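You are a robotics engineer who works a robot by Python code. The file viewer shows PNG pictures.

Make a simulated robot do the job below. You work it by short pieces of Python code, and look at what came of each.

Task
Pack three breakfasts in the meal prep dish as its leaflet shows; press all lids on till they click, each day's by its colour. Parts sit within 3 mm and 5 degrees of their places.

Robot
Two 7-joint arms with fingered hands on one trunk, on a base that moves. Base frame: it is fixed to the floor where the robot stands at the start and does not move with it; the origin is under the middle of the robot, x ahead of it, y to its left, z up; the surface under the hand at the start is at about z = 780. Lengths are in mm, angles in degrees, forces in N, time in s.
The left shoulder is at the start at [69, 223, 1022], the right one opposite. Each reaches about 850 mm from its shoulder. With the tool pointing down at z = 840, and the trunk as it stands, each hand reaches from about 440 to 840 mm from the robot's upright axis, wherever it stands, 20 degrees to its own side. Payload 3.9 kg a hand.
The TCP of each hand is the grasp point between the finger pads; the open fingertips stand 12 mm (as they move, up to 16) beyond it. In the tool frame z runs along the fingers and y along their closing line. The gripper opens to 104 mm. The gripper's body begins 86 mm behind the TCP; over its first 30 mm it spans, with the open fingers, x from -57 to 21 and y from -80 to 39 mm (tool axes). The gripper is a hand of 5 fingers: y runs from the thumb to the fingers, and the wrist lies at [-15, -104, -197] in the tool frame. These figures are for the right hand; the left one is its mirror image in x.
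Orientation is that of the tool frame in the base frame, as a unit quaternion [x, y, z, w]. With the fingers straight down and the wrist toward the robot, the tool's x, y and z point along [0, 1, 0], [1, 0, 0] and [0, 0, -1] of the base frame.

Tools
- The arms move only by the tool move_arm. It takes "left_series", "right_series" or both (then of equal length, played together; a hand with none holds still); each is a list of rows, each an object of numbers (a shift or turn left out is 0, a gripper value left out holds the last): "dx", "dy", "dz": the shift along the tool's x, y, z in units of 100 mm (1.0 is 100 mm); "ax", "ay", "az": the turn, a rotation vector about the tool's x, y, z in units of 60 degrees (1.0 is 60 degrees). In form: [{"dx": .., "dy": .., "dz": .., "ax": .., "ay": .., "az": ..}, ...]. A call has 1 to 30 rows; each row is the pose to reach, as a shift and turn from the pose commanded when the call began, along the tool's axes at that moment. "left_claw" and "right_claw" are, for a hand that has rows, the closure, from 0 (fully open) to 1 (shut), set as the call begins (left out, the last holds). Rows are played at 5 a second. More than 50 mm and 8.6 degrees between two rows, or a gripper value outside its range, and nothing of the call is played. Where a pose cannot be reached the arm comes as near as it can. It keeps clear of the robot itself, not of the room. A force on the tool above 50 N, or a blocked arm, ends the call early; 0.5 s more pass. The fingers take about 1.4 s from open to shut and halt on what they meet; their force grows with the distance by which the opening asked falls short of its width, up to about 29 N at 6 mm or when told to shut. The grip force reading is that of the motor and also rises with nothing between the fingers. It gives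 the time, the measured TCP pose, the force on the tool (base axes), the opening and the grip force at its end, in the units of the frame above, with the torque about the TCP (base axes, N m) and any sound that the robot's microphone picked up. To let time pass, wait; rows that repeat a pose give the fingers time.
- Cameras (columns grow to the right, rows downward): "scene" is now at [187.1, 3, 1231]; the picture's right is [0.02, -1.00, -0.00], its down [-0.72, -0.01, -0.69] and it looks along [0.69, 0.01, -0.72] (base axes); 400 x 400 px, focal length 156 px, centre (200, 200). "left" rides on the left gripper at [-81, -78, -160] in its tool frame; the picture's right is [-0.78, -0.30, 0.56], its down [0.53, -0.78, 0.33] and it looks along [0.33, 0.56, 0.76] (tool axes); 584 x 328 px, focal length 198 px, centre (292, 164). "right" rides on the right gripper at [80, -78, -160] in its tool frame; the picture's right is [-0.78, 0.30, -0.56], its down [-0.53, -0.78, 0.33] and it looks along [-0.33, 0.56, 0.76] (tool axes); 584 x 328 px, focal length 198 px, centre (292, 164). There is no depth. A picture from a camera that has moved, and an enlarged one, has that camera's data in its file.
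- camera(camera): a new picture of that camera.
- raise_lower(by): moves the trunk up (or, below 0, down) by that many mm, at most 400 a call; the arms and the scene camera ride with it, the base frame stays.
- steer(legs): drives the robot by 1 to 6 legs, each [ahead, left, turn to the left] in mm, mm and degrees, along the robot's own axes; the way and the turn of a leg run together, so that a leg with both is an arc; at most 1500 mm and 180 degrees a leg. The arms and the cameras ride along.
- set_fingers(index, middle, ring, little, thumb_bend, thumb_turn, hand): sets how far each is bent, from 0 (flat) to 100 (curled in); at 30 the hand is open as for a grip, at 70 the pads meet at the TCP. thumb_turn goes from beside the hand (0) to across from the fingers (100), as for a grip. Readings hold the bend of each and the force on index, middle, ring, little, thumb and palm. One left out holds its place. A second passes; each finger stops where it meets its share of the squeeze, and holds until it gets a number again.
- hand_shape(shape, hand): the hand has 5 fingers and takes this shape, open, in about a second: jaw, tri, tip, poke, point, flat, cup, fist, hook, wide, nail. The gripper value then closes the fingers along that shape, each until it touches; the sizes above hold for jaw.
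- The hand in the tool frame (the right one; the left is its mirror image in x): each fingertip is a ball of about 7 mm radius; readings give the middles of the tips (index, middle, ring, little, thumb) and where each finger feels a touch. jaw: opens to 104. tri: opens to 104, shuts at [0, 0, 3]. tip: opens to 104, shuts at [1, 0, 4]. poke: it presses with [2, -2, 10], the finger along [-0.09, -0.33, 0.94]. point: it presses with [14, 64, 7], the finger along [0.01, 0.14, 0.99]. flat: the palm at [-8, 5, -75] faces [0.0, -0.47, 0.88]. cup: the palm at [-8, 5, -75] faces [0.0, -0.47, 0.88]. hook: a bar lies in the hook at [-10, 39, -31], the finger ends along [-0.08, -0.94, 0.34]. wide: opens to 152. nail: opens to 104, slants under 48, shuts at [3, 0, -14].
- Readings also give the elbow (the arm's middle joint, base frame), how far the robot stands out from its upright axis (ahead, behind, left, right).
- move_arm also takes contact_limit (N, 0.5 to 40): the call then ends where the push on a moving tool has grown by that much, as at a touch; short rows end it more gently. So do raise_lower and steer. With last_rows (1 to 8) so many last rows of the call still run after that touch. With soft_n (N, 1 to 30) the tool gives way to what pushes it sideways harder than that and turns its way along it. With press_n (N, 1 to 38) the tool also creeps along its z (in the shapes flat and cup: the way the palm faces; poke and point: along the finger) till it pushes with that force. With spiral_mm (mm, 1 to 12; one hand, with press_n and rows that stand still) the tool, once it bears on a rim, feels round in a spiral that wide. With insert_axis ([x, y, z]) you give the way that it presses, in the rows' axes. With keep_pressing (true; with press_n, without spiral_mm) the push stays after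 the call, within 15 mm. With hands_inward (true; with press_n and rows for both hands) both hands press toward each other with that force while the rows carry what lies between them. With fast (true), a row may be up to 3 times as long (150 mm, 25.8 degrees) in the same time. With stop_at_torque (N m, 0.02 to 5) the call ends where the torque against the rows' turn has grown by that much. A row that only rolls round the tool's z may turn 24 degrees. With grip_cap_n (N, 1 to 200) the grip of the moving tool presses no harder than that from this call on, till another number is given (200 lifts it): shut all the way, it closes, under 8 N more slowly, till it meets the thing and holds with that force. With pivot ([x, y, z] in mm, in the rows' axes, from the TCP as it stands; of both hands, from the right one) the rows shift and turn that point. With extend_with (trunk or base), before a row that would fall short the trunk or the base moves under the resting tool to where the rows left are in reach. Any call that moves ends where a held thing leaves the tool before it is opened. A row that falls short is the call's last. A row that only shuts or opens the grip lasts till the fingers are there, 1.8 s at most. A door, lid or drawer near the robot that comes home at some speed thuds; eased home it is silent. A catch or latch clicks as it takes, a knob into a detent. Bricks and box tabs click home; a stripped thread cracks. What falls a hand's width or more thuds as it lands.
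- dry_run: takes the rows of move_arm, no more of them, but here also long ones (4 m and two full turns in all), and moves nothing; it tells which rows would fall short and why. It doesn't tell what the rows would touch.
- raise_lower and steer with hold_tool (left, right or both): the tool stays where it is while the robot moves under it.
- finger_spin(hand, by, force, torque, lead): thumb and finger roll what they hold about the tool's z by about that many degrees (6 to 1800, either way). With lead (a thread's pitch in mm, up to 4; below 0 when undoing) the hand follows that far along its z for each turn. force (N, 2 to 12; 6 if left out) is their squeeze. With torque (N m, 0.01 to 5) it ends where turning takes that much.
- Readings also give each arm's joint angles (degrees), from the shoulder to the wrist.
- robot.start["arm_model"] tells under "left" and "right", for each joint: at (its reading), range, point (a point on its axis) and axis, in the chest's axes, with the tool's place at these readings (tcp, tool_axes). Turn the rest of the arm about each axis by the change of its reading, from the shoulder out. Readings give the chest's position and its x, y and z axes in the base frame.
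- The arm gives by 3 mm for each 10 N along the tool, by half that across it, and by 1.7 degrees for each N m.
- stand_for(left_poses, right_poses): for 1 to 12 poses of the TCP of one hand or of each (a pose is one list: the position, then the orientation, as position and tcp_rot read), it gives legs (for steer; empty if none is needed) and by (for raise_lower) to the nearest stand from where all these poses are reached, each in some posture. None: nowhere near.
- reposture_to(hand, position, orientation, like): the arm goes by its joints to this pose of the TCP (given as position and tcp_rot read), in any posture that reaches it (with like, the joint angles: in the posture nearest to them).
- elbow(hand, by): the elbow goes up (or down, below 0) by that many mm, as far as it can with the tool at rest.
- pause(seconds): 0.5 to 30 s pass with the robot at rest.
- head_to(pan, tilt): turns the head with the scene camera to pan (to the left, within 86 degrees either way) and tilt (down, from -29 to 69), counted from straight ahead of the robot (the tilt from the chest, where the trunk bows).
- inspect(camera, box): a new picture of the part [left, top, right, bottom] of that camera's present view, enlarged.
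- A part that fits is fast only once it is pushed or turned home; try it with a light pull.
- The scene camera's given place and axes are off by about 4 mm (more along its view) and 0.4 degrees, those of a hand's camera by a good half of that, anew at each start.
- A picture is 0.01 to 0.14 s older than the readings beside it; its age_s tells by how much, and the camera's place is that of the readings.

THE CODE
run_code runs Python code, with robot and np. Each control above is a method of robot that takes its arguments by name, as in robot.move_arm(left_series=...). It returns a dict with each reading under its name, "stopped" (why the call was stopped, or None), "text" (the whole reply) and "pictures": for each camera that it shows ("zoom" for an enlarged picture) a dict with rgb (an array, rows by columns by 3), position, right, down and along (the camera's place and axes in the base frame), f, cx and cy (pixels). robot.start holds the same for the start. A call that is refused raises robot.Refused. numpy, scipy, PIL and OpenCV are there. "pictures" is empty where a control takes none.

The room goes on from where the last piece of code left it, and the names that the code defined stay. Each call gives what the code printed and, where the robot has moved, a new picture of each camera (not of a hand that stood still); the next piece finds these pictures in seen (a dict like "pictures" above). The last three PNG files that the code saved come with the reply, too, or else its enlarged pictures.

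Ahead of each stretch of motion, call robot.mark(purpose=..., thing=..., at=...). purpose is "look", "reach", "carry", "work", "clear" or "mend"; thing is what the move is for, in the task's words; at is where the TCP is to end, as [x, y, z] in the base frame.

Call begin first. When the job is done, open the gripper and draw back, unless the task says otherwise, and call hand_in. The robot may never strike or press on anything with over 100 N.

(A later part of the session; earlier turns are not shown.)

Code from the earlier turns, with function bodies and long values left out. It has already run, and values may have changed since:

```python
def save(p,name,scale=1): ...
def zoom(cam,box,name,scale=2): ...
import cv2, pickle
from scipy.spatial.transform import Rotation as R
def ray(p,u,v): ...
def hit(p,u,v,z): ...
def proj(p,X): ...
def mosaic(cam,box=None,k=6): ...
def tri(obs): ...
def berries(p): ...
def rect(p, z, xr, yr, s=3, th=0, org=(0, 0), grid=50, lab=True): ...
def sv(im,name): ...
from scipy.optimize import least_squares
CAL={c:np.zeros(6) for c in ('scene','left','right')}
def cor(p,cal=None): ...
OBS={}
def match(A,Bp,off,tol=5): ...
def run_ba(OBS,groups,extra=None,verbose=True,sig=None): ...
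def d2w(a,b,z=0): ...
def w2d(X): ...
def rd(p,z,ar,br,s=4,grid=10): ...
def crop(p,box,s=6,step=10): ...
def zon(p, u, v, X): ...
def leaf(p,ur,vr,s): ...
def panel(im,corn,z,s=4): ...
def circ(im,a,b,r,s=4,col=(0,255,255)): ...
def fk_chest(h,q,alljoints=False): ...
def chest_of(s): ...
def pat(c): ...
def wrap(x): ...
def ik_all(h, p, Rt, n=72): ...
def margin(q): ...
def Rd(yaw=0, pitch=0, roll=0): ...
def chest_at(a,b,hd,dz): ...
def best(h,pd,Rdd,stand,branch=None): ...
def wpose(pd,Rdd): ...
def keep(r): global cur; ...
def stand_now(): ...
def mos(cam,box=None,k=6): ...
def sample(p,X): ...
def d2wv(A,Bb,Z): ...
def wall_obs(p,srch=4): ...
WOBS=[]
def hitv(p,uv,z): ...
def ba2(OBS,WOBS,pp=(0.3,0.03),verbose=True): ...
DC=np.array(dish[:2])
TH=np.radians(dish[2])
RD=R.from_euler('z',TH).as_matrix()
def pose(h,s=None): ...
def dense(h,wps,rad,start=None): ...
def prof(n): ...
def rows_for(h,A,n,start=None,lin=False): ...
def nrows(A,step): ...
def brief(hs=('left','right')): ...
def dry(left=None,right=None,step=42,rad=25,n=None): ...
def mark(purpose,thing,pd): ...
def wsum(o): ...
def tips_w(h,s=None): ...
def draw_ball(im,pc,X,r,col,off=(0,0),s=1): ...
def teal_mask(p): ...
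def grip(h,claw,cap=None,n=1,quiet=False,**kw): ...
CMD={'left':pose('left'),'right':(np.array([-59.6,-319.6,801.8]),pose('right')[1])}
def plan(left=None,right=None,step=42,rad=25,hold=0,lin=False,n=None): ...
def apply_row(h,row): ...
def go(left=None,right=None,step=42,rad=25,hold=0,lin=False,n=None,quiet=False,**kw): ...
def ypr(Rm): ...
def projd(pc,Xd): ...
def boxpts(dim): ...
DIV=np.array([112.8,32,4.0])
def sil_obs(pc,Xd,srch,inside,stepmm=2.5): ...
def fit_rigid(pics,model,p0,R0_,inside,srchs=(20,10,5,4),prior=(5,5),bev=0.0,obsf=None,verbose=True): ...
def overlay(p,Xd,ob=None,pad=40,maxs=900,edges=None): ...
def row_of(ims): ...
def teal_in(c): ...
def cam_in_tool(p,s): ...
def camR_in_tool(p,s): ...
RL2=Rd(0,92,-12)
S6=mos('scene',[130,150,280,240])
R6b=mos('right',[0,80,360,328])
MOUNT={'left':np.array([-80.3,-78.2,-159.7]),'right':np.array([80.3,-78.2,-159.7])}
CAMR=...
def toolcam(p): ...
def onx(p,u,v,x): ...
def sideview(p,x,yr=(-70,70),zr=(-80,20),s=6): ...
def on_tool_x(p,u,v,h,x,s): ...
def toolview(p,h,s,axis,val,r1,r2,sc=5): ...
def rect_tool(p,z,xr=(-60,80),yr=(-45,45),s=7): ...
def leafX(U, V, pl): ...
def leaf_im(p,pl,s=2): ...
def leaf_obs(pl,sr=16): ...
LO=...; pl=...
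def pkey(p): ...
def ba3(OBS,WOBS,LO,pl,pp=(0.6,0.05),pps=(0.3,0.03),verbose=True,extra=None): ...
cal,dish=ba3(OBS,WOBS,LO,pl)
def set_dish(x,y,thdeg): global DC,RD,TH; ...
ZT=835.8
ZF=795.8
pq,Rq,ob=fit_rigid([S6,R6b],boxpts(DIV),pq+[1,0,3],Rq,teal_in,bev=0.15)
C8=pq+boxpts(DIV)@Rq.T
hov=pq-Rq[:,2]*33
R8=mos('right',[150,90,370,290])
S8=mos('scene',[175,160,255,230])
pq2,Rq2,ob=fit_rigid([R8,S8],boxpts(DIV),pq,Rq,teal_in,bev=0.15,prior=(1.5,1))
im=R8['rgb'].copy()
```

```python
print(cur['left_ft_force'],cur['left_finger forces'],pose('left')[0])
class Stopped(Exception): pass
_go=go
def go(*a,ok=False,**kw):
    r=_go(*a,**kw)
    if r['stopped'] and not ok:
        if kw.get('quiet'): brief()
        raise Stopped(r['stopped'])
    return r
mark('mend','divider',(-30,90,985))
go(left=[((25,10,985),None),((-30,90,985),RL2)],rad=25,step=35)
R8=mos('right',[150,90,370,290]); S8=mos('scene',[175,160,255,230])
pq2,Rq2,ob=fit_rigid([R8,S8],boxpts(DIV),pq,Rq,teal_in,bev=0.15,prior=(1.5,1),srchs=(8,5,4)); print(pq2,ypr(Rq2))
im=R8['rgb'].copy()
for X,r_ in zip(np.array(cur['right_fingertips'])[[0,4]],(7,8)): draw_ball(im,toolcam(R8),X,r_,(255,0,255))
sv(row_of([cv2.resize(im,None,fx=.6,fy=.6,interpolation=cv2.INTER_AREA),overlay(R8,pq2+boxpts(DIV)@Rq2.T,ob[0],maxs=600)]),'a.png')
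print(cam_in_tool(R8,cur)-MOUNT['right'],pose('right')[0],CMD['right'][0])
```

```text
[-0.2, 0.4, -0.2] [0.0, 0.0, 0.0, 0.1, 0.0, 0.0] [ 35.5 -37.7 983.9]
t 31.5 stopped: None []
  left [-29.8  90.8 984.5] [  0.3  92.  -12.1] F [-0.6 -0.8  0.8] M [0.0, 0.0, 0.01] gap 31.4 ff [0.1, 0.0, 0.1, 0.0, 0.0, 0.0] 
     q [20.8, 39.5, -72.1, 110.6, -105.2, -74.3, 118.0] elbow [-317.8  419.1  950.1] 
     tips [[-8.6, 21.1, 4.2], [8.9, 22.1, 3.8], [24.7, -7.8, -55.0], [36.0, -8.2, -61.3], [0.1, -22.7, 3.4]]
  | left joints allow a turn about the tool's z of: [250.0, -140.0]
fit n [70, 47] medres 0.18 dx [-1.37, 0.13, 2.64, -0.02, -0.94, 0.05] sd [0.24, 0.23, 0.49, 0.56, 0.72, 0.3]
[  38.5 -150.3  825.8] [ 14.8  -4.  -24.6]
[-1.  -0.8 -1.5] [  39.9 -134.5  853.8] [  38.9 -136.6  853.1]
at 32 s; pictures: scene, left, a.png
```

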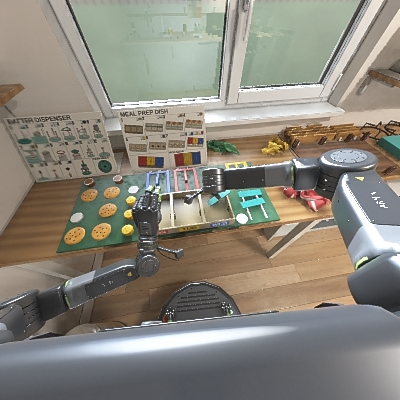

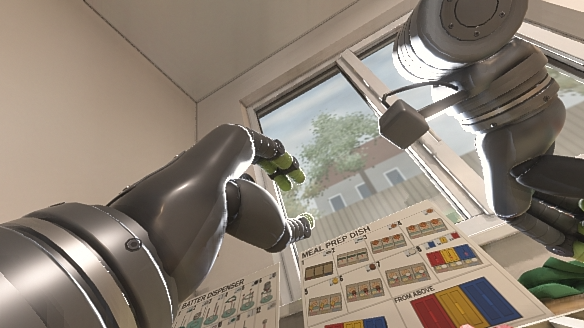

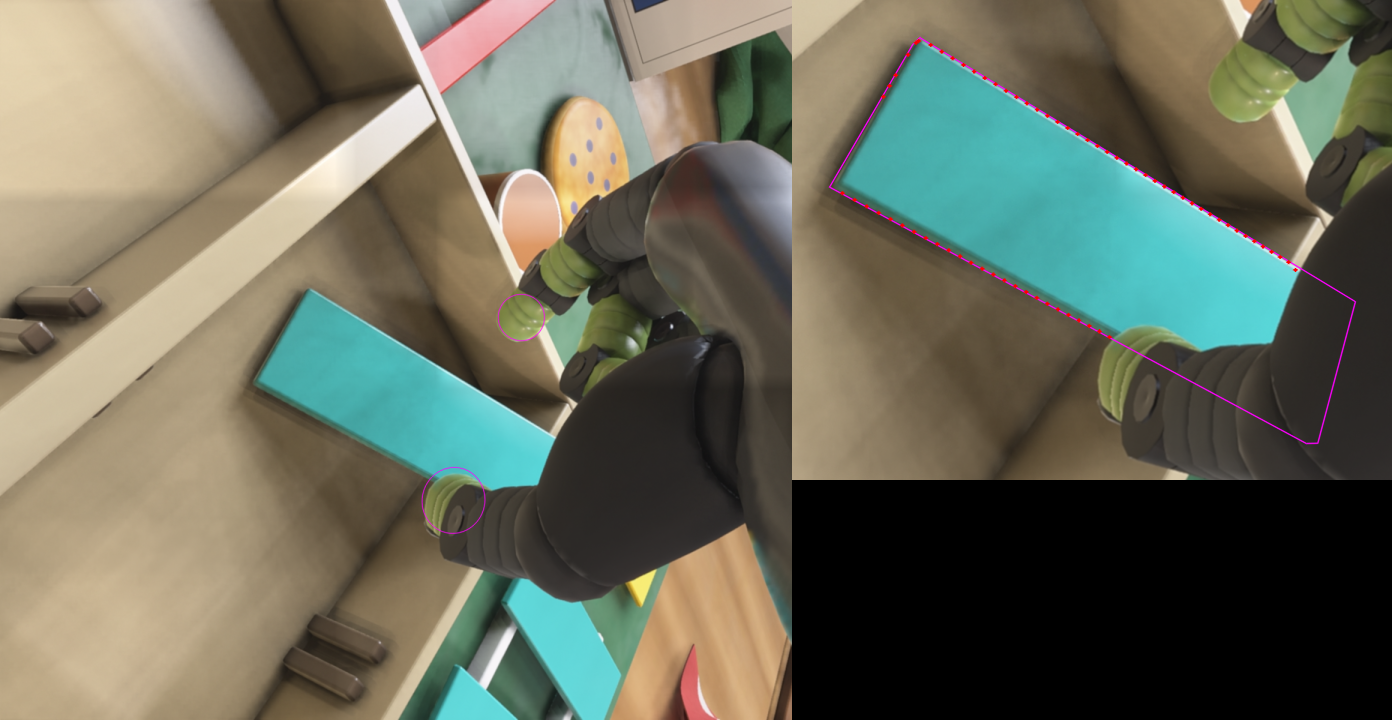

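```python
def resect(p,sp=(1.0,0.07),srch=3,verbose=True):
    o=wall_obs(p,srch)
    if not o: print('no walls'); return p
    U=np.array([x[2:4] for x in o]); wb=np.array([x[0]=='b' for x in o]); wc=np.array([x[1] for x in o])
    def mk(x):
        q=dict(p); q['position']=p['position']+RD@x[:3]; Rr=R.from_rotvec(np.radians(RD@x[3:])).as_matrix()
        for k_ in('right','down','along'): q[k_]=Rr@p[k_]
        return q
    def f(x):
        H=w2d(hitv(cor(mk(x)),U,ZT)); return np.r_[(np.where(wb,H[:,1],H[:,0])-wc)/0.3,x/np.repeat(sp,3)]
    s=least_squares(f,np.zeros(6),loss='soft_l1'); sd=np.sqrt(np.diag(np.linalg.inv(s.jac.T@s.jac)))
    if verbose: print('resect',p['cam'],wsum(o),'corr',s.x.round(2).tolist(),'sd',sd[:3].round(2).tolist(),'rms',np.sqrt((s.fun**2).mean()).round(2))
    return mk(s.x)
def tcp_from(p):
    M=np.array([p['right'],p['down'],p['along']]).T; Rt=M@CAMR[p['cam']].T; U,_,Vt=np.linalg.svd(Rt); Rt=U@Vt
    return w2d(p['position']-Rt@MOUNT[p['cam']]),RD.T@Rt
R8=mos('right',[0,0,370,328]); R8r=resect(R8); S8=mos('scene',[130,160,255,245]); S8r=resect(S8,(0.7,0.04))
for nm,(a_,b_) in (('cam',tcp_from(R8)),('resect',tcp_from(R8r)),('read',pose('right')),('cmd',CMD['right'])): print(nm,a_,ypr(b_))
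S6r=resect(S6,(0.7,0.04)); R6r=resect(R6b)
pq2,Rq2,ob=fit_rigid([R8r,S8r,S6r,R6r],boxpts(DIV),pq,Rq,teal_in,bev=0.15,prior=(1.5,1),srchs=(8,5,4)); print(pq2,ypr(Rq2)); C8=pq2+boxpts(DIV)@Rq2.T; print(C8[[1,3,5,7]])
sv(overlay(R8r,C8,ob[0],maxs=500),'a.png')
```

```text
resect right [('b', -63, 7, -1.2), ('b', -186, 1, -2.2), ('a', 87, 7, 1.2), ('a', -87, 1, -0.9)] corr [0.43, 0.74, -1.45, -0.04, 0.01, 0.03] sd [0.37, 0.24, 0.32] rms 0.51
resect scene [('b', 63, 7, 0.3), ('b', -63, 5, 0.3), ('b', -186, 4, 0.3), ('a', 87, 7, -0.2), ('a', -87, 12, -0.2)] corr [0.28, -0.14, -0.08, -0.01, 0.0, -0.01] sd [0.33, 0.41, 0.39] rms 0.31
cam [  39.4 -134.9  855.7] [ 14.6  -4.9 -24.5]
resect [  39.9 -134.2  854.4] [ 14.6  -4.9 -24.6]
read [  39.9 -134.5  853.8] [ 14.6  -5.  -24.6]
cmd [  38.9 -136.6  853.1] [ 14.7  -5.  -24.4]
resect scene [('b', 186, 7, 0.2), ('b', 63, 7, 0.3), ('b', -63, 7, 0.2), ('b', -186, 4, 0.2), ('a', 87, 10, -0.1), ('a', -87, 10, -0.2)] corr [0.2, -0.16, 0.04, -0.0, 0.01, -0.01] sd [0.32, 0.39, 0.33] rms 0.28
resect right [('b', 186, 3, -1.1), ('b', 63, 6, -0.6), ('b', -186, 3, 0.3), ('a', 87, 10, 0.6), ('a', -87, 1, 0.9)] corr [-0.83, 0.34, 1.07, -0.0, 0.02, 0.04] sd [0.43, 0.36, 0.22] rms 0.35
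fit n [72, 51, 67, 37] medres 0.42 dx [-0.59, 0.07, 1.37, -0.13, -1.04, 0.09] sd [0.11, 0.13, 0.25, 0.38, 0.54, 0.18]
[  39.3 -150.3  824.6] [ 14.8  -4.  -24.8]
[[  38.6 -204.4  847.4]
 [  69.5 -196.2  845.2]
 [   9.3 -106.2  800.3]
 [  40.2  -98.   798.1]]
at 32 s; pictures: a.png
```

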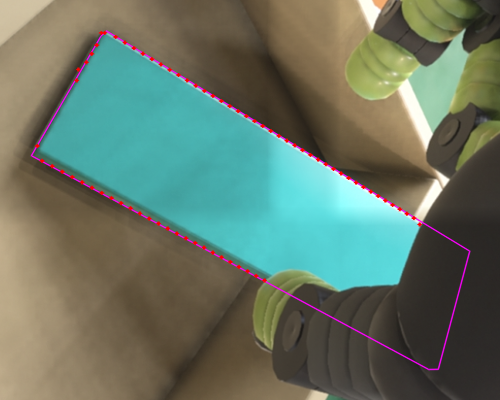

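```python
CMD['right']=(np.array([39.8,-134.4,854.0]),Rd(14.6,-4.95,-24.55))
def grip(h,claw,cap=None,n=1,quiet=False,**kw):
    k_={h+'_series':[dict(dx=0.0)]*n,h+'_claw':claw}
    if cap: k_['grip_cap_n']=cap
    keep(robot.move_arm(**k_,**kw))
    if not quiet: brief([h])
    if cur['stopped']: CMD[h]=pose(h); raise Stopped(cur['stopped'])
Rg=Rd(14.7,-4.0,-24.6)
tg=pq+Rg@np.array([-0.6,0,-3.4])
mark('mend','divider',tg)
go(right=[(tg-Rg[:,2]*12,Rg),(tg,None)],rad=4,step=7,right_claw=0.64,contact_limit=3,quiet=True)
brief(['right'])
grip('right',0.76,3)
R9=mos('right',[190,120,360,270]); sv(row_of([rect_tool(R9,1.4,(-30,80),(-30,40),7),cv2.resize(R9['rgb'],None,fx=.55,fy=.55,interpolation=cv2.INTER_AREA)]),'a.png')
```

```text
t 33.5 stopped: None []
  right [  38.  -149.2  827. ] [ 14.5  -4.  -24.5] F [ 0.  -0.3 -0.1] M [-0.01, -0.04, 0.0] gap 38.4 ff [0.0, 0.0, 0.1, 0.1, 0.0, 0.0] 
     q [78.4, 28.8, -105.2, 100.0, -147.6, 74.3, -119.5] elbow [-178.7 -372.5 1124. ] 
     tips [[-0.9, 24.6, 3.6], [-8.9, -4.3, -46.3], [-24.6, -6.8, -54.4], [-37.5, -8.5, -61.2], [0.1, -25.6, 2.7]]
  | right joints allow a turn about the tool's z of: [150.0, -40.0]
t 34.6 stopped: None []
  right [  37.7 -148.9  827. ] [ 14.5  -4.  -24.5] F [0.9 0.  0.5] M [0.01, 0.01, 0.01] gap 31.4 ff [2.8, 0.0, 0.0, 0.1, 2.8, 0.0] 
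     q [78.4, 28.8, -105.2, 100.0, -147.6, 74.3, -119.4] elbow [-178.7 -372.5 1124. ] 
     tips [[0.3, 22.0, 4.0], [-7.6, -4.0, -51.7], [-25.3, -6.7, -60.1], [-36.4, -6.7, -65.9], [-0.1, -22.8, 3.1]]
  | right joints allow a turn about the tool's z of: [150.0, -40.0]
at 35 s; pictures: scene, right, a.png
```

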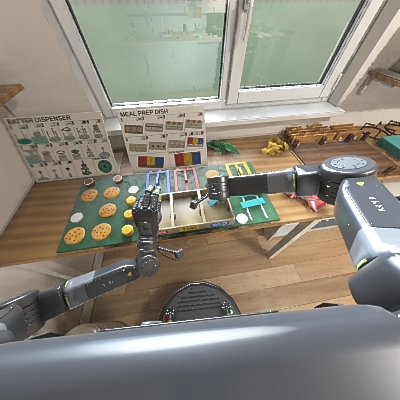

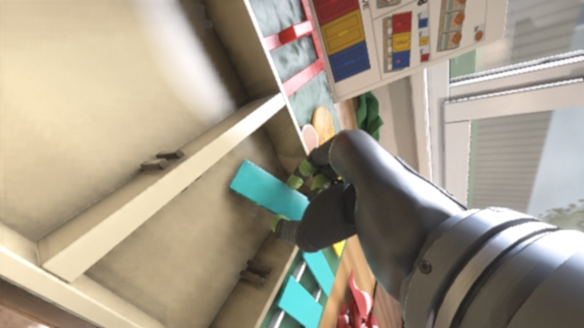

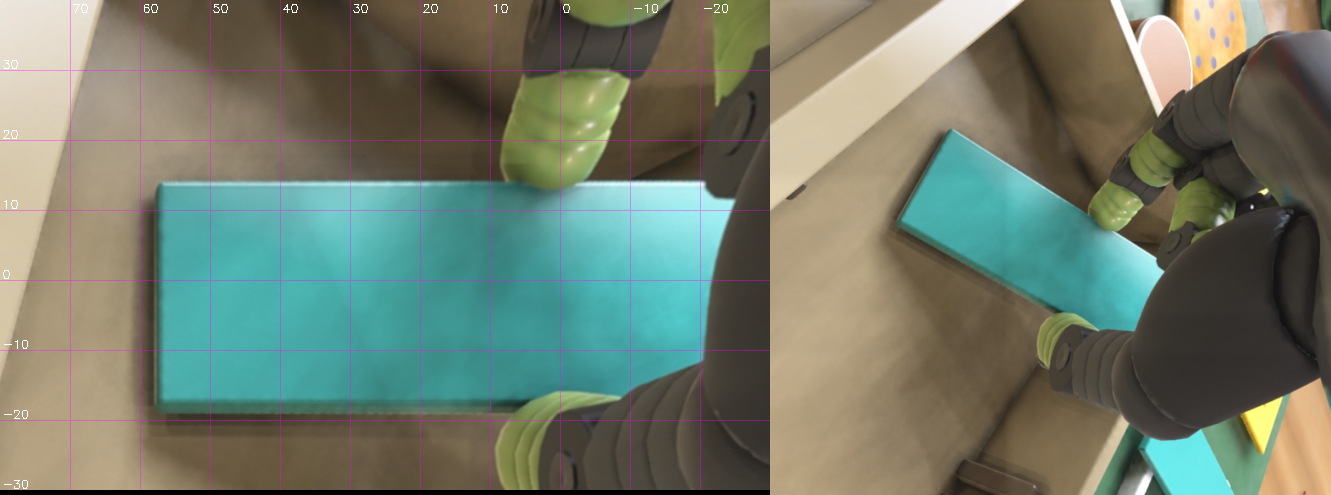

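```python
tg=CMD['right'][0]+CMD['right'][1]@np.array([0.5,0,3.0])
go(right=[(tg,None)],n=3,right_claw=0.65,quiet=True)
grip('right',0.76,3)
R9=mos('right',[190,120,360,270]); sv(row_of([rect_tool(R9,1.4,(-30,80),(-30,40),7),cv2.resize(R9['rgb'],None,fx=.55,fy=.55,interpolation=cv2.INTER_AREA)]),'a.png')
```

```text
t 36.9 stopped: None []
  right [  38.9 -150.6  825.3] [ 14.6  -4.  -24.5] F [ 0.4  0.1 -0.8] M [0.03, -0.04, -0.01] gap 29.1 ff [3.0, 0.1, 0.1, 0.0, 3.0, 0.1] 
     q [78.2, 28.9, -105.3, 99.6, -147.9, 73.8, -119.5] elbow [-176.7 -369.2 1123.5] 
     tips [[0.2, 21.6, 4.2], [-8.5, -3.5, -51.6], [-25.5, -7.0, -57.9], [-35.7, -8.4, -64.9], [0.1, -21.7, 4.1]]
  | right joints allow a turn about the tool's z of: [150.0, -40.0]
at 37 s; pictures: scene, right, a.png
```

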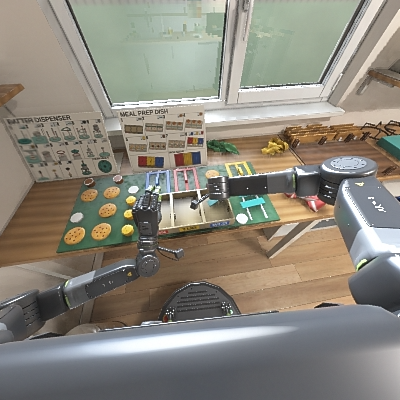

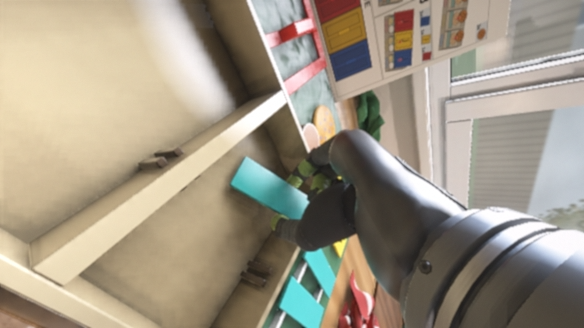

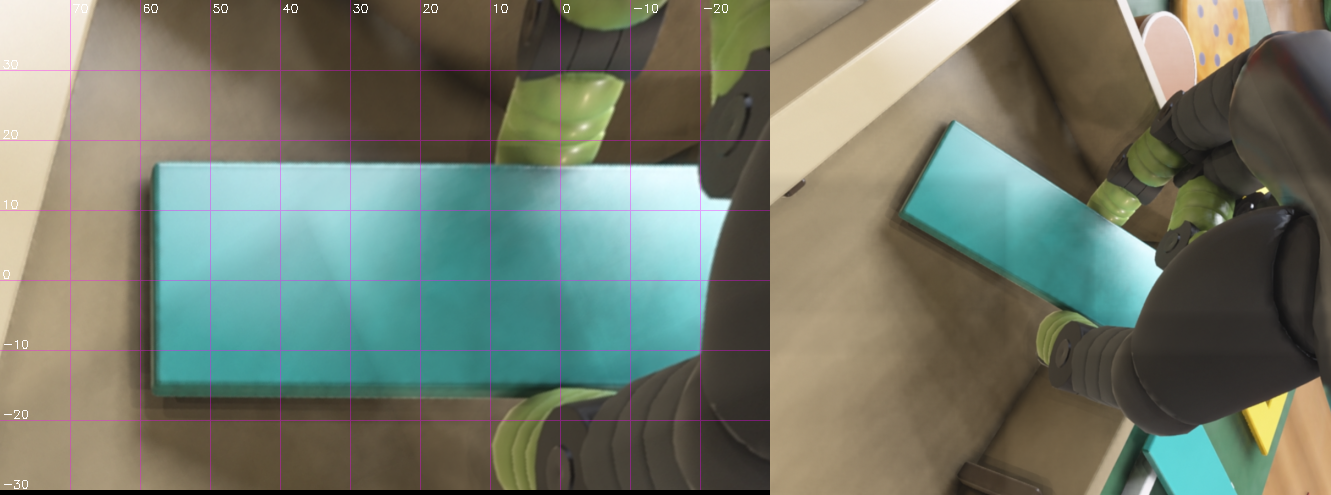

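```python
HO=np.array([40,-70,970.])
mark('carry','divider',HO)
p_,R_=CMD['right']
go(right=[(p_+[0,8,35],None),((40,-110,920),Rd(5,0,-8)),(HO,Rd())],rad=25,step=30)
R10=mos('right',[190,120,360,270]); L10=mos('left',[300,90,520,260])
pr_,Rr_=pose('right')
pp,Rp,ob=fit_rigid([R10,L10],boxpts(DIV),pr_+Rr_@np.array([0.5,0,1.5]),Rr_,teal_in,bev=0.15,srchs=(25,12,5,4))
print('plate',pp,ypr(Rp),'in right tool',Rr_.T@(pp-pr_))
sv(row_of([overlay(p,pp+boxpts(DIV)@Rp.T,o,maxs=750,pad=70) for p,o in zip((R10,L10),ob)]),'a.png')
```

```text
t 39.3 stopped: None []
  right [ 37.2 -69.1 970.2] [ 0.1 -0.2 -0. ] F [ 0.2 -0.3  0.3] M [-0.01, 0.0, 0.02] gap 29.4 ff [3.2, 0.0, 0.0, 0.1, 3.1, 0.0] 
     q [85.8, 28.7, -87.9, 106.7, -130.5, 81.1, -103.6] elbow [-168.7 -371.  1164.7] 
     tips [[0.2, 21.6, 4.2], [-9.4, -4.0, -51.4], [-24.6, -6.4, -59.7], [-36.0, -7.7, -66.1], [0.1, -21.7, 4.1]]
  | right joints allow a turn about the tool's z of: [310.0, -50.0]
fit n [35, 43] medres 0.27 dx [0.36, -3.14, 1.8, -0.53, 1.44, -0.76] sd [0.09, 0.14, 0.07, 0.06, 0.3, 0.12]
plate [ 37.6 -71.8 970.5] [-0.7 -1.6 -0.6] in right tool [-2.6  0.3 -0.3]
at 39 s; pictures: scene, right, a.png
```

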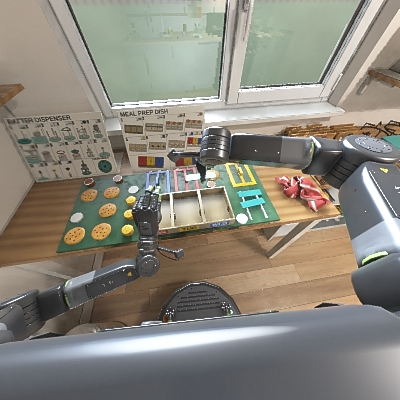

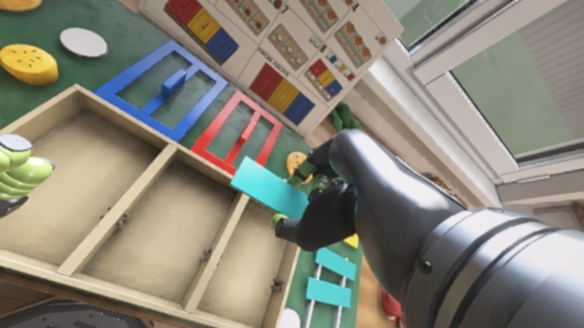

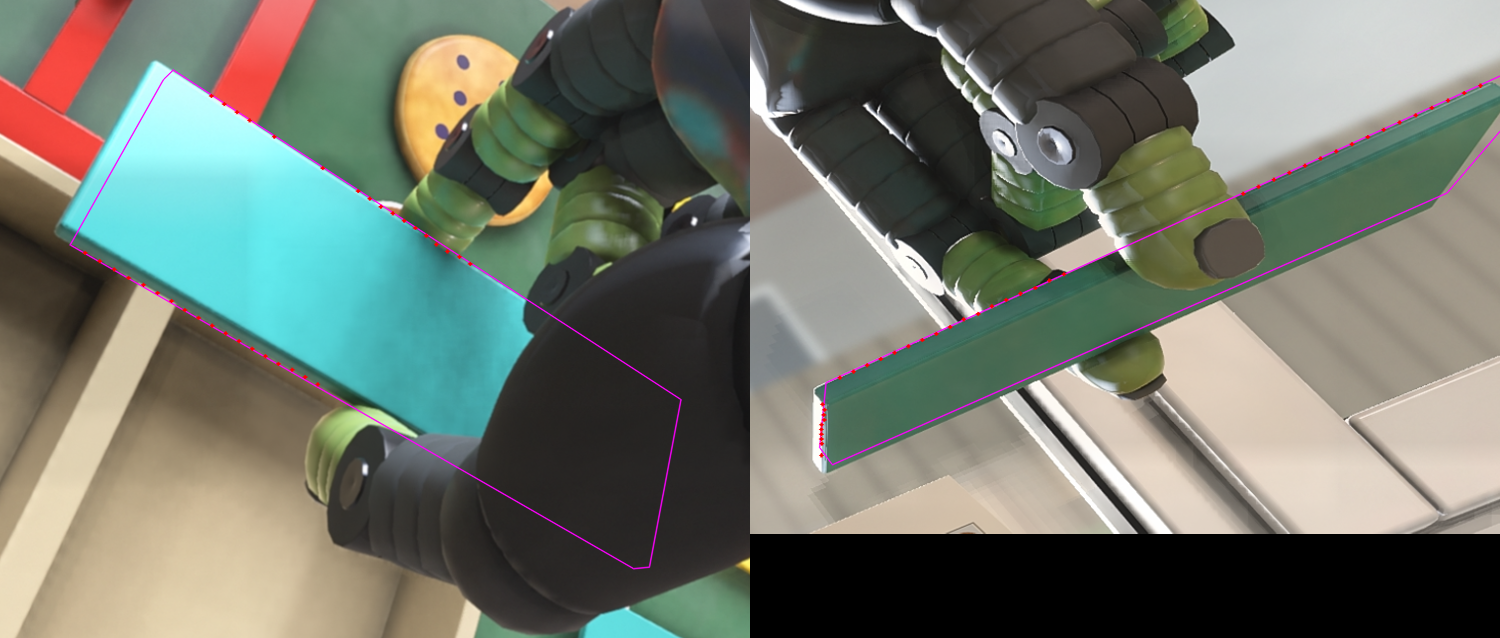

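```python
RL2=Rd(0,90,-12)
tgt=np.array([30.3,-38.0,969.6])
mark('reach','divider',tgt)
go(left=[((-22,-27,970),RL2),(tgt,None)],step=36,rad=25,quiet=True)
grip('left',1.0,12)
brief(['right'])
L11=mos('left',[240,120,420,260]); sv(L11['rgb'],'a.png')
```

```text
t 44.0 stopped: None []
  left [ 31.4 -37.8 970.5] [  0.1  89.9 -12.4] F [ 1.3 -0.2 -0.1] M [-0.01, 0.0, 0.02] gap 0.0 ff [6.2, 5.3, 0.0, 0.0, 11.1, 0.0] 
     q [28.7, 16.3, -72.2, 90.2, -102.3, -69.0, 114.8] elbow [-265.9  297.7  912.7] 
     tips [[-8.0, 4.7, 4.2], [7.9, 3.6, 2.5], [26.0, -7.4, -60.3], [35.6, -7.8, -66.5], [0.5, -10.2, 3.6]]
  | left joints allow a turn about the tool's z of: [270.0, -80.0]
t 44.0 stopped: None []
  right [ 39.1 -71.2 969.6] [ 0.2 -0.1  0.1] F [ 0.5  0.8 -0.2] M [0.0, 0.05, 0.03] gap 29.4 ff [3.2, 0.1, 0.0, 0.0, 3.2, 0.0] 
     q [85.8, 28.8, -87.9, 106.7, -130.6, 81.0, -103.7] elbow [-166.9 -369.4 1165. ] 
     tips [[0.2, 21.6, 4.2], [-9.4, -4.0, -51.4], [-24.6, -6.4, -59.7], [-36.0, -7.7, -66.1], [0.1, -21.7, 4.1]]
  | left joints allow a turn about the tool's z of: [270.0, -80.0]
at 44 s; pictures: scene, left, a.png
```

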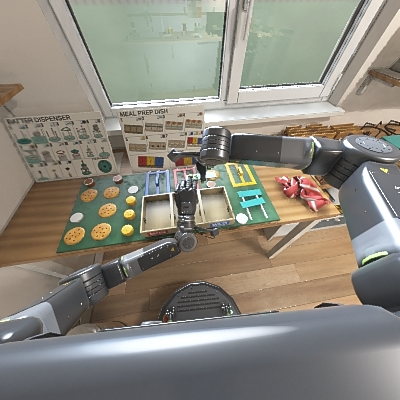

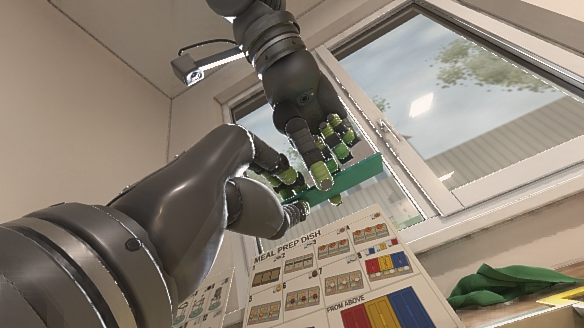

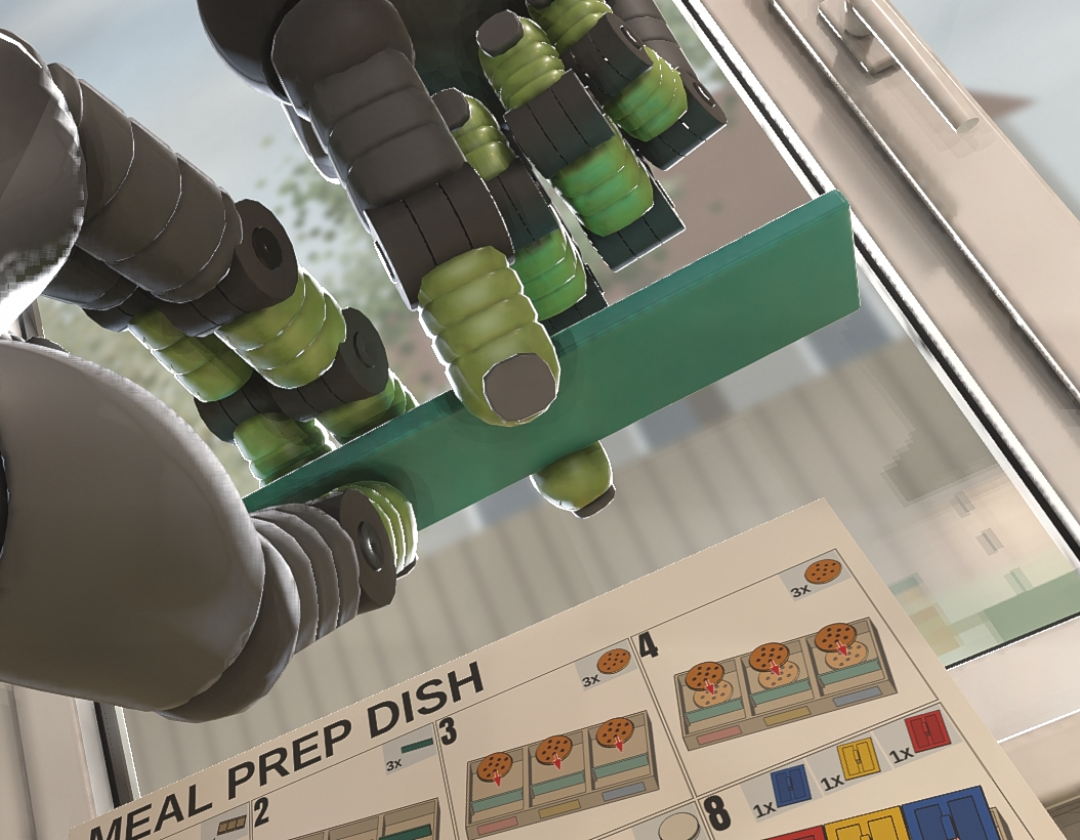

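```python
mark('clear','divider',(40,-130,1000))
grip('right',0.56,quiet=True)
go(right=[((40,-74,990),None),((45,-140,1000),None)],rad=12,step=35,quiet=True)
RI=Rd(0,0,-12)
mark('carry','divider',(-20.5,157,872))
go(left=[((10,60,965),Rd(0,55,-12)),((-20.5,157,905),RI),((-20.5,157,872),None)],right=[((55,-309.5,900),Rd()),((55,-309.5,835),None)],rad=30,step=38,hold=1,right_claw=0.62)
L12=mos('left',[200,20,584,328]); S12=mos('scene',[125,160,280,245])
sv(row_of([cv2.resize(L12['rgb'],None,fx=.5,fy=.5,interpolation=cv2.INTER_AREA),S12['rgb'][:,:700]]),'a.png')
```

```text
t 50.6 stopped: None []
  left [-19.  157.5 871.2] [ -0.1  -0.2 -12.1] F [-0.7 -0.9  0. ] M [0.0, -0.01, -0.01] gap 0.0 ff [5.9, 5.3, 0.0, 0.1, 11.2, 0.0] 
     q [32.1, 49.9, -46.9, 124.9, 29.7, -74.7, 66.0] elbow [-284.2  468.7 1009.8] 
     tips [[-8.6, 4.2, 4.9], [10.4, 3.3, 4.0], [24.9, -4.0, -66.3], [37.3, -4.7, -71.4], [1.0, -10.0, 2.3]]
  right [  54.2 -310.7  835.5] [ 0.2 -0.1  0.1] F [ 0.2 -0.5  0.3] M [-0.01, -0.01, -0.01] gap 41.1 ff [0.0, 0.1, 0.0, 0.1, 0.0, 0.1] 
     q [70.3, 57.0, -90.2, 96.5, -133.7, 47.0, -127.1] elbow [-289.1 -484.  1123.3] 
     tips [[0.4, 27.1, 2.8], [-9.2, -4.2, -46.6], [-25.1, -6.2, -54.8], [-35.2, -8.3, -61.9], [-0.5, -28.3, 3.1]]
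  | left joints allow a turn about the tool's z of: [230.0, -100.0]
  | right joints allow a turn about the tool's z of: [160.0, -20.0]
at 51 s; pictures: scene, right, left, a.png
```

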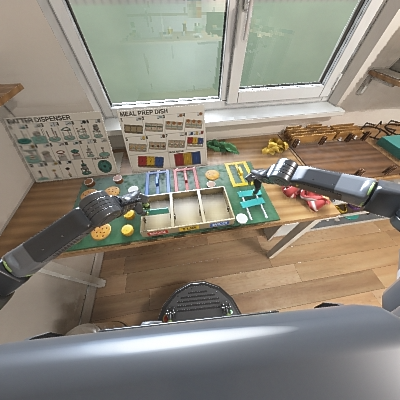

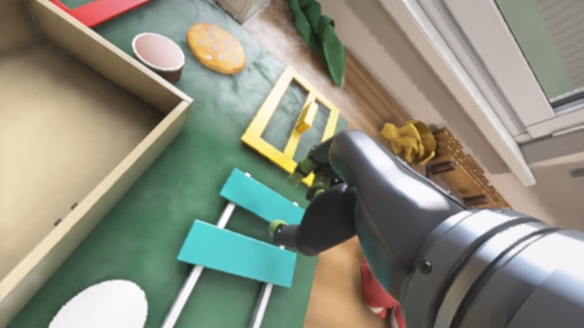

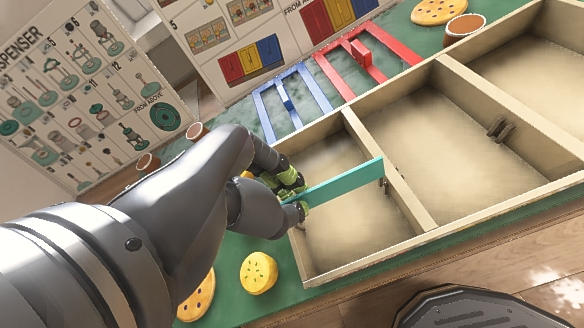

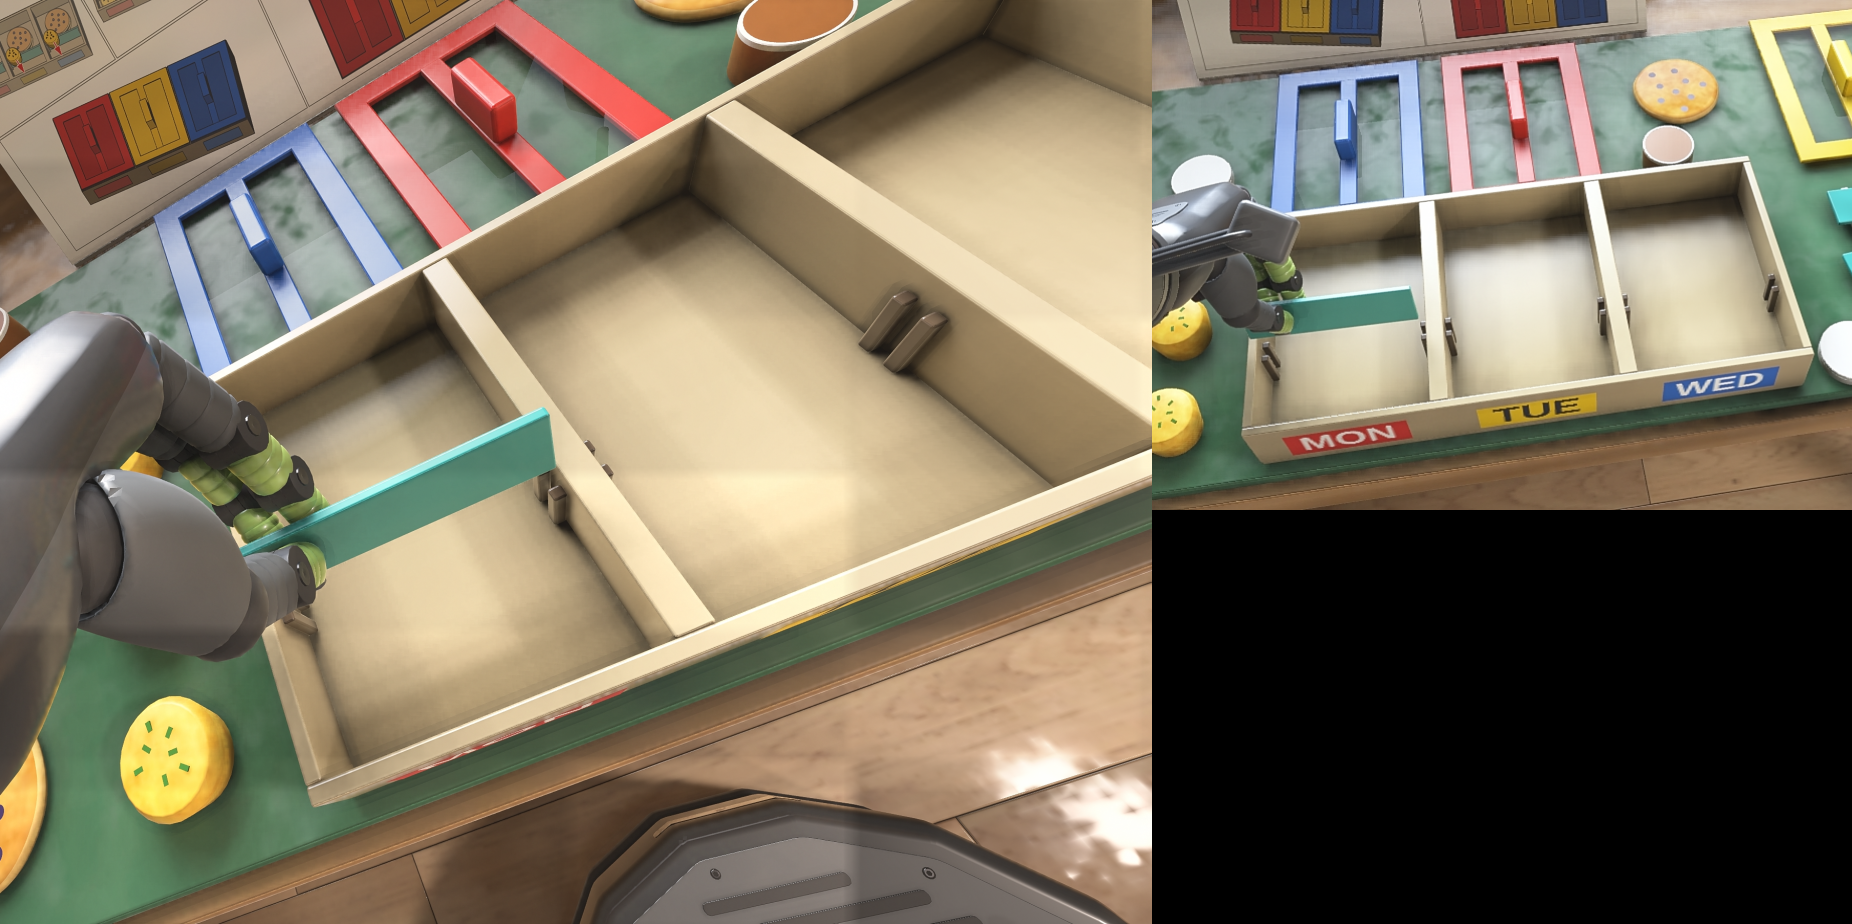

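```python
def teal_in(c): return (c[...,1]-c[...,0]>25)&(c[...,2]-c[...,0]>8)&(c[...,2]>0.74*c[...,1])
L12r=resect(L12); S12r=resect(S12,(0.7,0.04))
for nm,(a_,b_) in (('cam',tcp_from(L12)),('resect',tcp_from(L12r)),('read',pose('left')),('cmd',CMD['left'])): print(nm,a_,ypr(b_))
RPV=np.array([[0,1,0],[0,0,1],[1,0,0.]]).T   # upright plate: x=b, y=up, z=a
def plate_rep(pp,Rp):
    e=np.degrees(R.from_matrix(Rp@RPV.T).as_rotvec()); C=pp+boxpts(DIV)@Rp.T
    lo_r=C[[0,1]].mean(0); lo_l=C[[4,5]].mean(0)
    print('plate',pp.round(2).tolist(),'rot about a,b,z',e.round(2).tolist(),'low right',lo_r.round(2).tolist(),'low left',lo_l.round(2).tolist())
pt,Rt=tcp_from(L12r)
p0=pt+np.array([-2.6,-31,-7.5])
for pics in ([L12r],[L12r,S12r]):
    pp,Rp,ob=fit_rigid(pics,boxpts(DIV),p0,RPV,teal_in,bev=0.2,srchs=(25,12,5,4),prior=(1.0,5,5,4,4,4)); plate_rep(pp,Rp)
    print('mid-plane at the fingertips, tool y',(Rp[:,2]@(pp-pt-Rt@[0,0,3.5]))/(Rp[:,2]@Rt[:,1]))
sv(row_of([overlay(p,pp+boxpts(DIV)@Rp.T,o,maxs=900,pad=pd_) for p,o,pd_ in zip((L12r,S12r),ob,(60,20))]),'a.png')
```

```text
resect left [('b', 186, 2, -0.9), ('b', 63, 6, -1.4), ('b', -63, 6, -1.4), ('a', 87, 13, 0.3), ('a', -87, 9, -0.3)] corr [0.36, 1.53, -0.58, -0.14, 0.07, 0.1] sd [0.33, 0.37, 0.3] rms 0.65
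resect scene [('b', 186, 2, -0.1), ('b', 63, 7, 0.3), ('b', -63, 7, 0.3), ('b', -186, 7, 0.4), ('a', 87, 14, -0.1), ('a', -87, 13, -0.2)] corr [0.17, -0.06, 0.19, -0.02, 0.01, -0.0] sd [0.31, 0.42, 0.38] rms 0.4
cam [-19.7 156.  871.9] [ -0.4  -0.  -12. ]
resect [-19.6 157.2 871.1] [ -0.3  -0.1 -12.1]
read [-19.  157.5 871.2] [ -0.1  -0.2 -12.1]
cmd [-20.5 157.  872. ] [  0.  -0. -12.]
fit n [88] medres 0.11 dx [-0.15, 1.48, -2.63, -0.19, 6.09, -1.25] sd [0.95, 0.6, 2.3, 0.37, 0.52, 0.19]
plate [-22.35, 127.69, 861.02] rot about a,b,z [-0.19, 6.09, -1.25] low right [-25.26, 71.27, 845.36] low left [-22.83, 184.04, 844.86]
mid-plane at the fingertips, tool y -1.391702544117388
fit n [87, 89] medres 0.09 dx [-1.23, 2.18, -0.0, -0.47, 5.48, -1.4] sd [0.16, 0.1, 0.37, 0.27, 0.11, 0.14]
plate [-23.43, 128.39, 863.64] rot about a,b,z [-0.47, 5.48, -1.4] low right [-26.31, 71.89, 848.25] low left [-23.61, 184.66, 847.19]
mid-plane at the fingertips, tool y -2.7312562759185797
at 51 s; pictures: a.png
```

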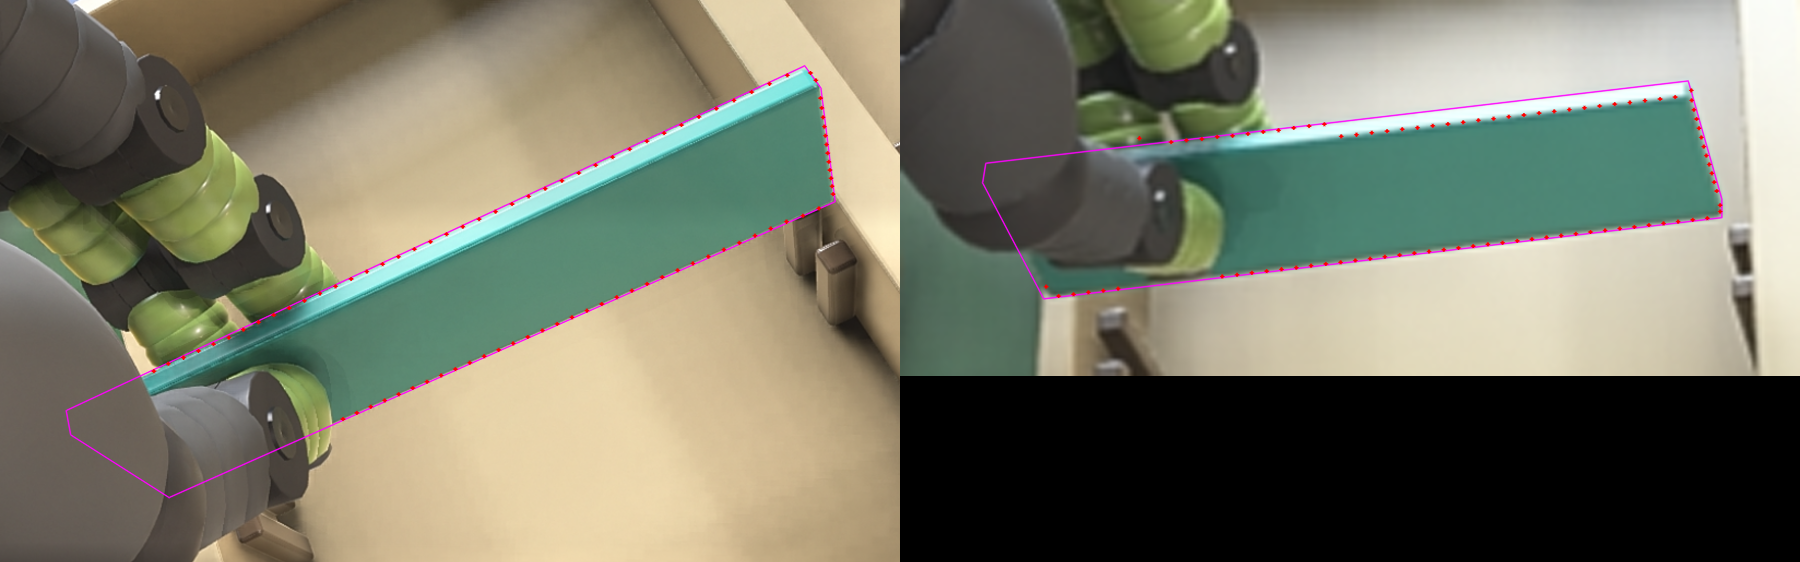

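```python
sv(np.vstack([row_of([rd(p,825.8,(-38,-8),(b0-15,b0+15),12,5) for p,b0 in ((L12r,180),(L12r,72),(L12r,-54),(R8r,-72),(R8r,-180))]),
   row_of([rd(p,825.8,(-38,-8),(b0-15,b0+15),12,5) for p,b0 in ((S12r,180),(S12r,54),(S12r,-54),(S12r,-180),(R6r,-180))])]),'a.png')
```

```text
at 51 s; pictures: a.png
```

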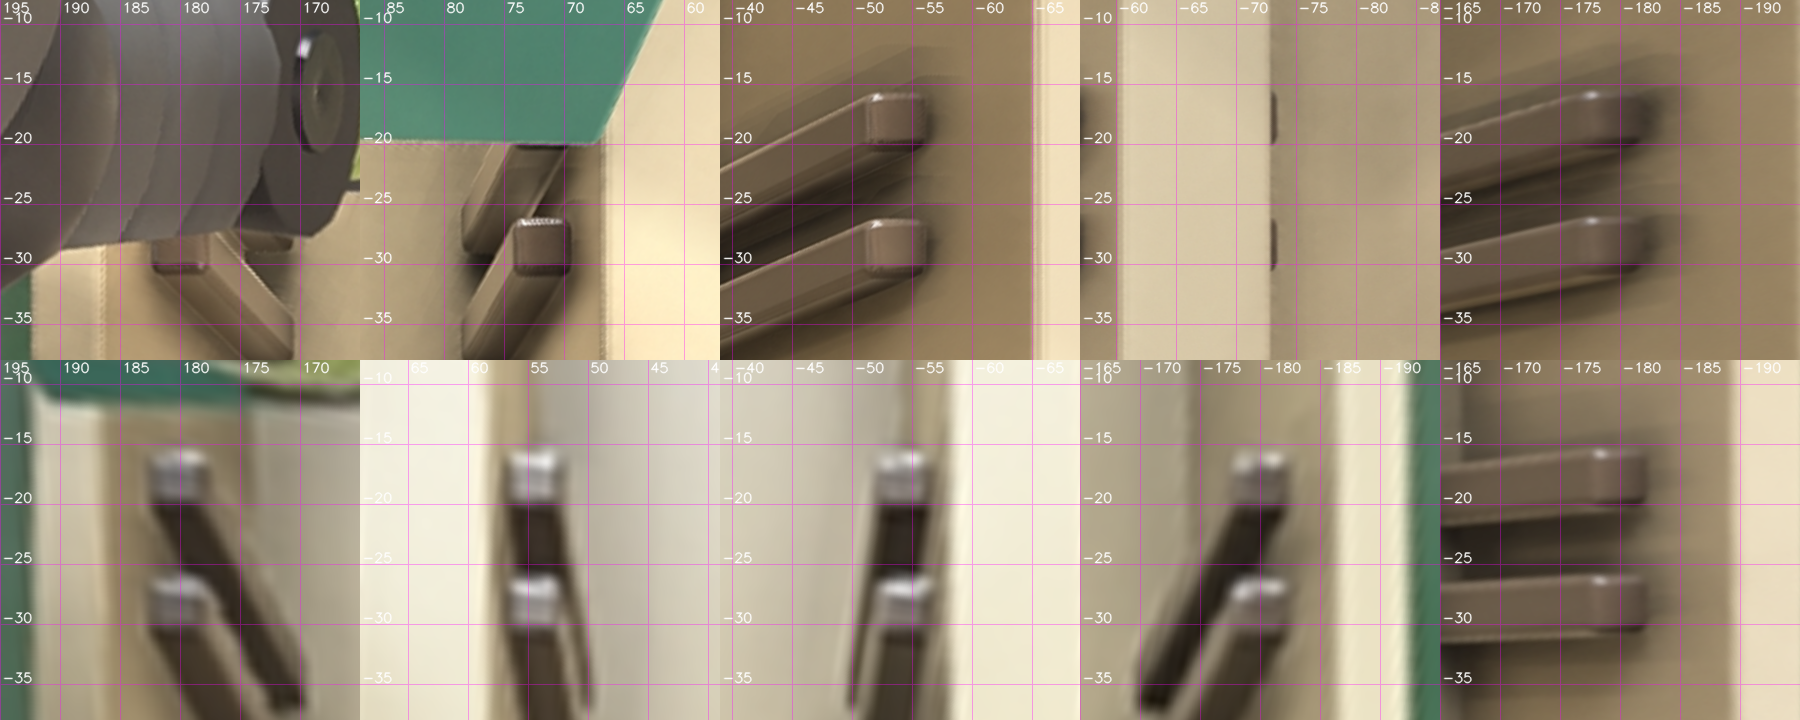

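```python
SLOT=-23.15
def hand_for(pt,Rt,pp,Rp,pp_t,Rp_t):
    dR=Rp_t@Rp.T; return np.array(pp_t,float)+dR@(pt-pp),dR@Rt
CMD['left']=(pt,Rt); HELD=(pt,Rt,pp,Rp)
def divpose(b,zb,da=0,db=0): return hand_for(*HELD,(SLOT+da,b+db,zb+16),RPV)
mark('carry','divider',divpose(126,ZF)[0])
go(left=[divpose(126,841)],n=4,hold=1,quiet=True)
L13=mos('left',[230,60,520,328]); S13=mos('scene',[130,175,235,245])
L13r=resect(L13); S13r=resect(S13,(0.7,0.04)); pt,Rt=tcp_from(L13r)
pp,Rp,ob=fit_rigid([L13r,S13r],boxpts(DIV),np.array([SLOT,126,857.]),RPV,teal_in,bev=0.2,srchs=(8,5,4),prior=(1.0,2,2,2,2,2)); plate_rep(pp,Rp)
sv(row_of([overlay(p,pp+boxpts(DIV)@Rp.T,o,maxs=700,pad=pd_) for p,o,pd_ in zip((L13r,S13r),ob,(60,20))]),'a.png')
```

```text
resect left [('b', 186, 2, -0.4), ('b', 63, 6, -0.5), ('b', -63, 3, -0.8), ('a', 87, 9, 2.1), ('a', -87, 7, 1.4)] corr [-1.15, 0.58, -0.46, -0.0, 0.06, -0.09] sd [0.3, 0.29, 0.31] rms 0.57
resect scene [('b', 186, 2, -0.1), ('b', 63, 7, 0.1), ('b', -63, 7, 0.2), ('b', -186, 6, 0.2), ('a', 87, 15, -0.1), ('a', -87, 13, -0.2)] corr [0.21, -0.06, 0.15, -0.0, 0.02, -0.01] sd [0.32, 0.39, 0.37] rms 0.27
fit n [87, 69] medres 0.09 dx [0.67, -0.49, 0.15, 0.03, 0.13, -0.24] sd [0.26, 0.11, 0.48, 0.26, 0.13, 0.15]
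plate [-22.48, 125.51, 857.15] rot about a,b,z [0.03, 0.13, -0.24] low right [-22.75, 69.12, 841.12] low left [-22.28, 181.92, 841.18]
at 52 s; pictures: scene, left, a.png
```

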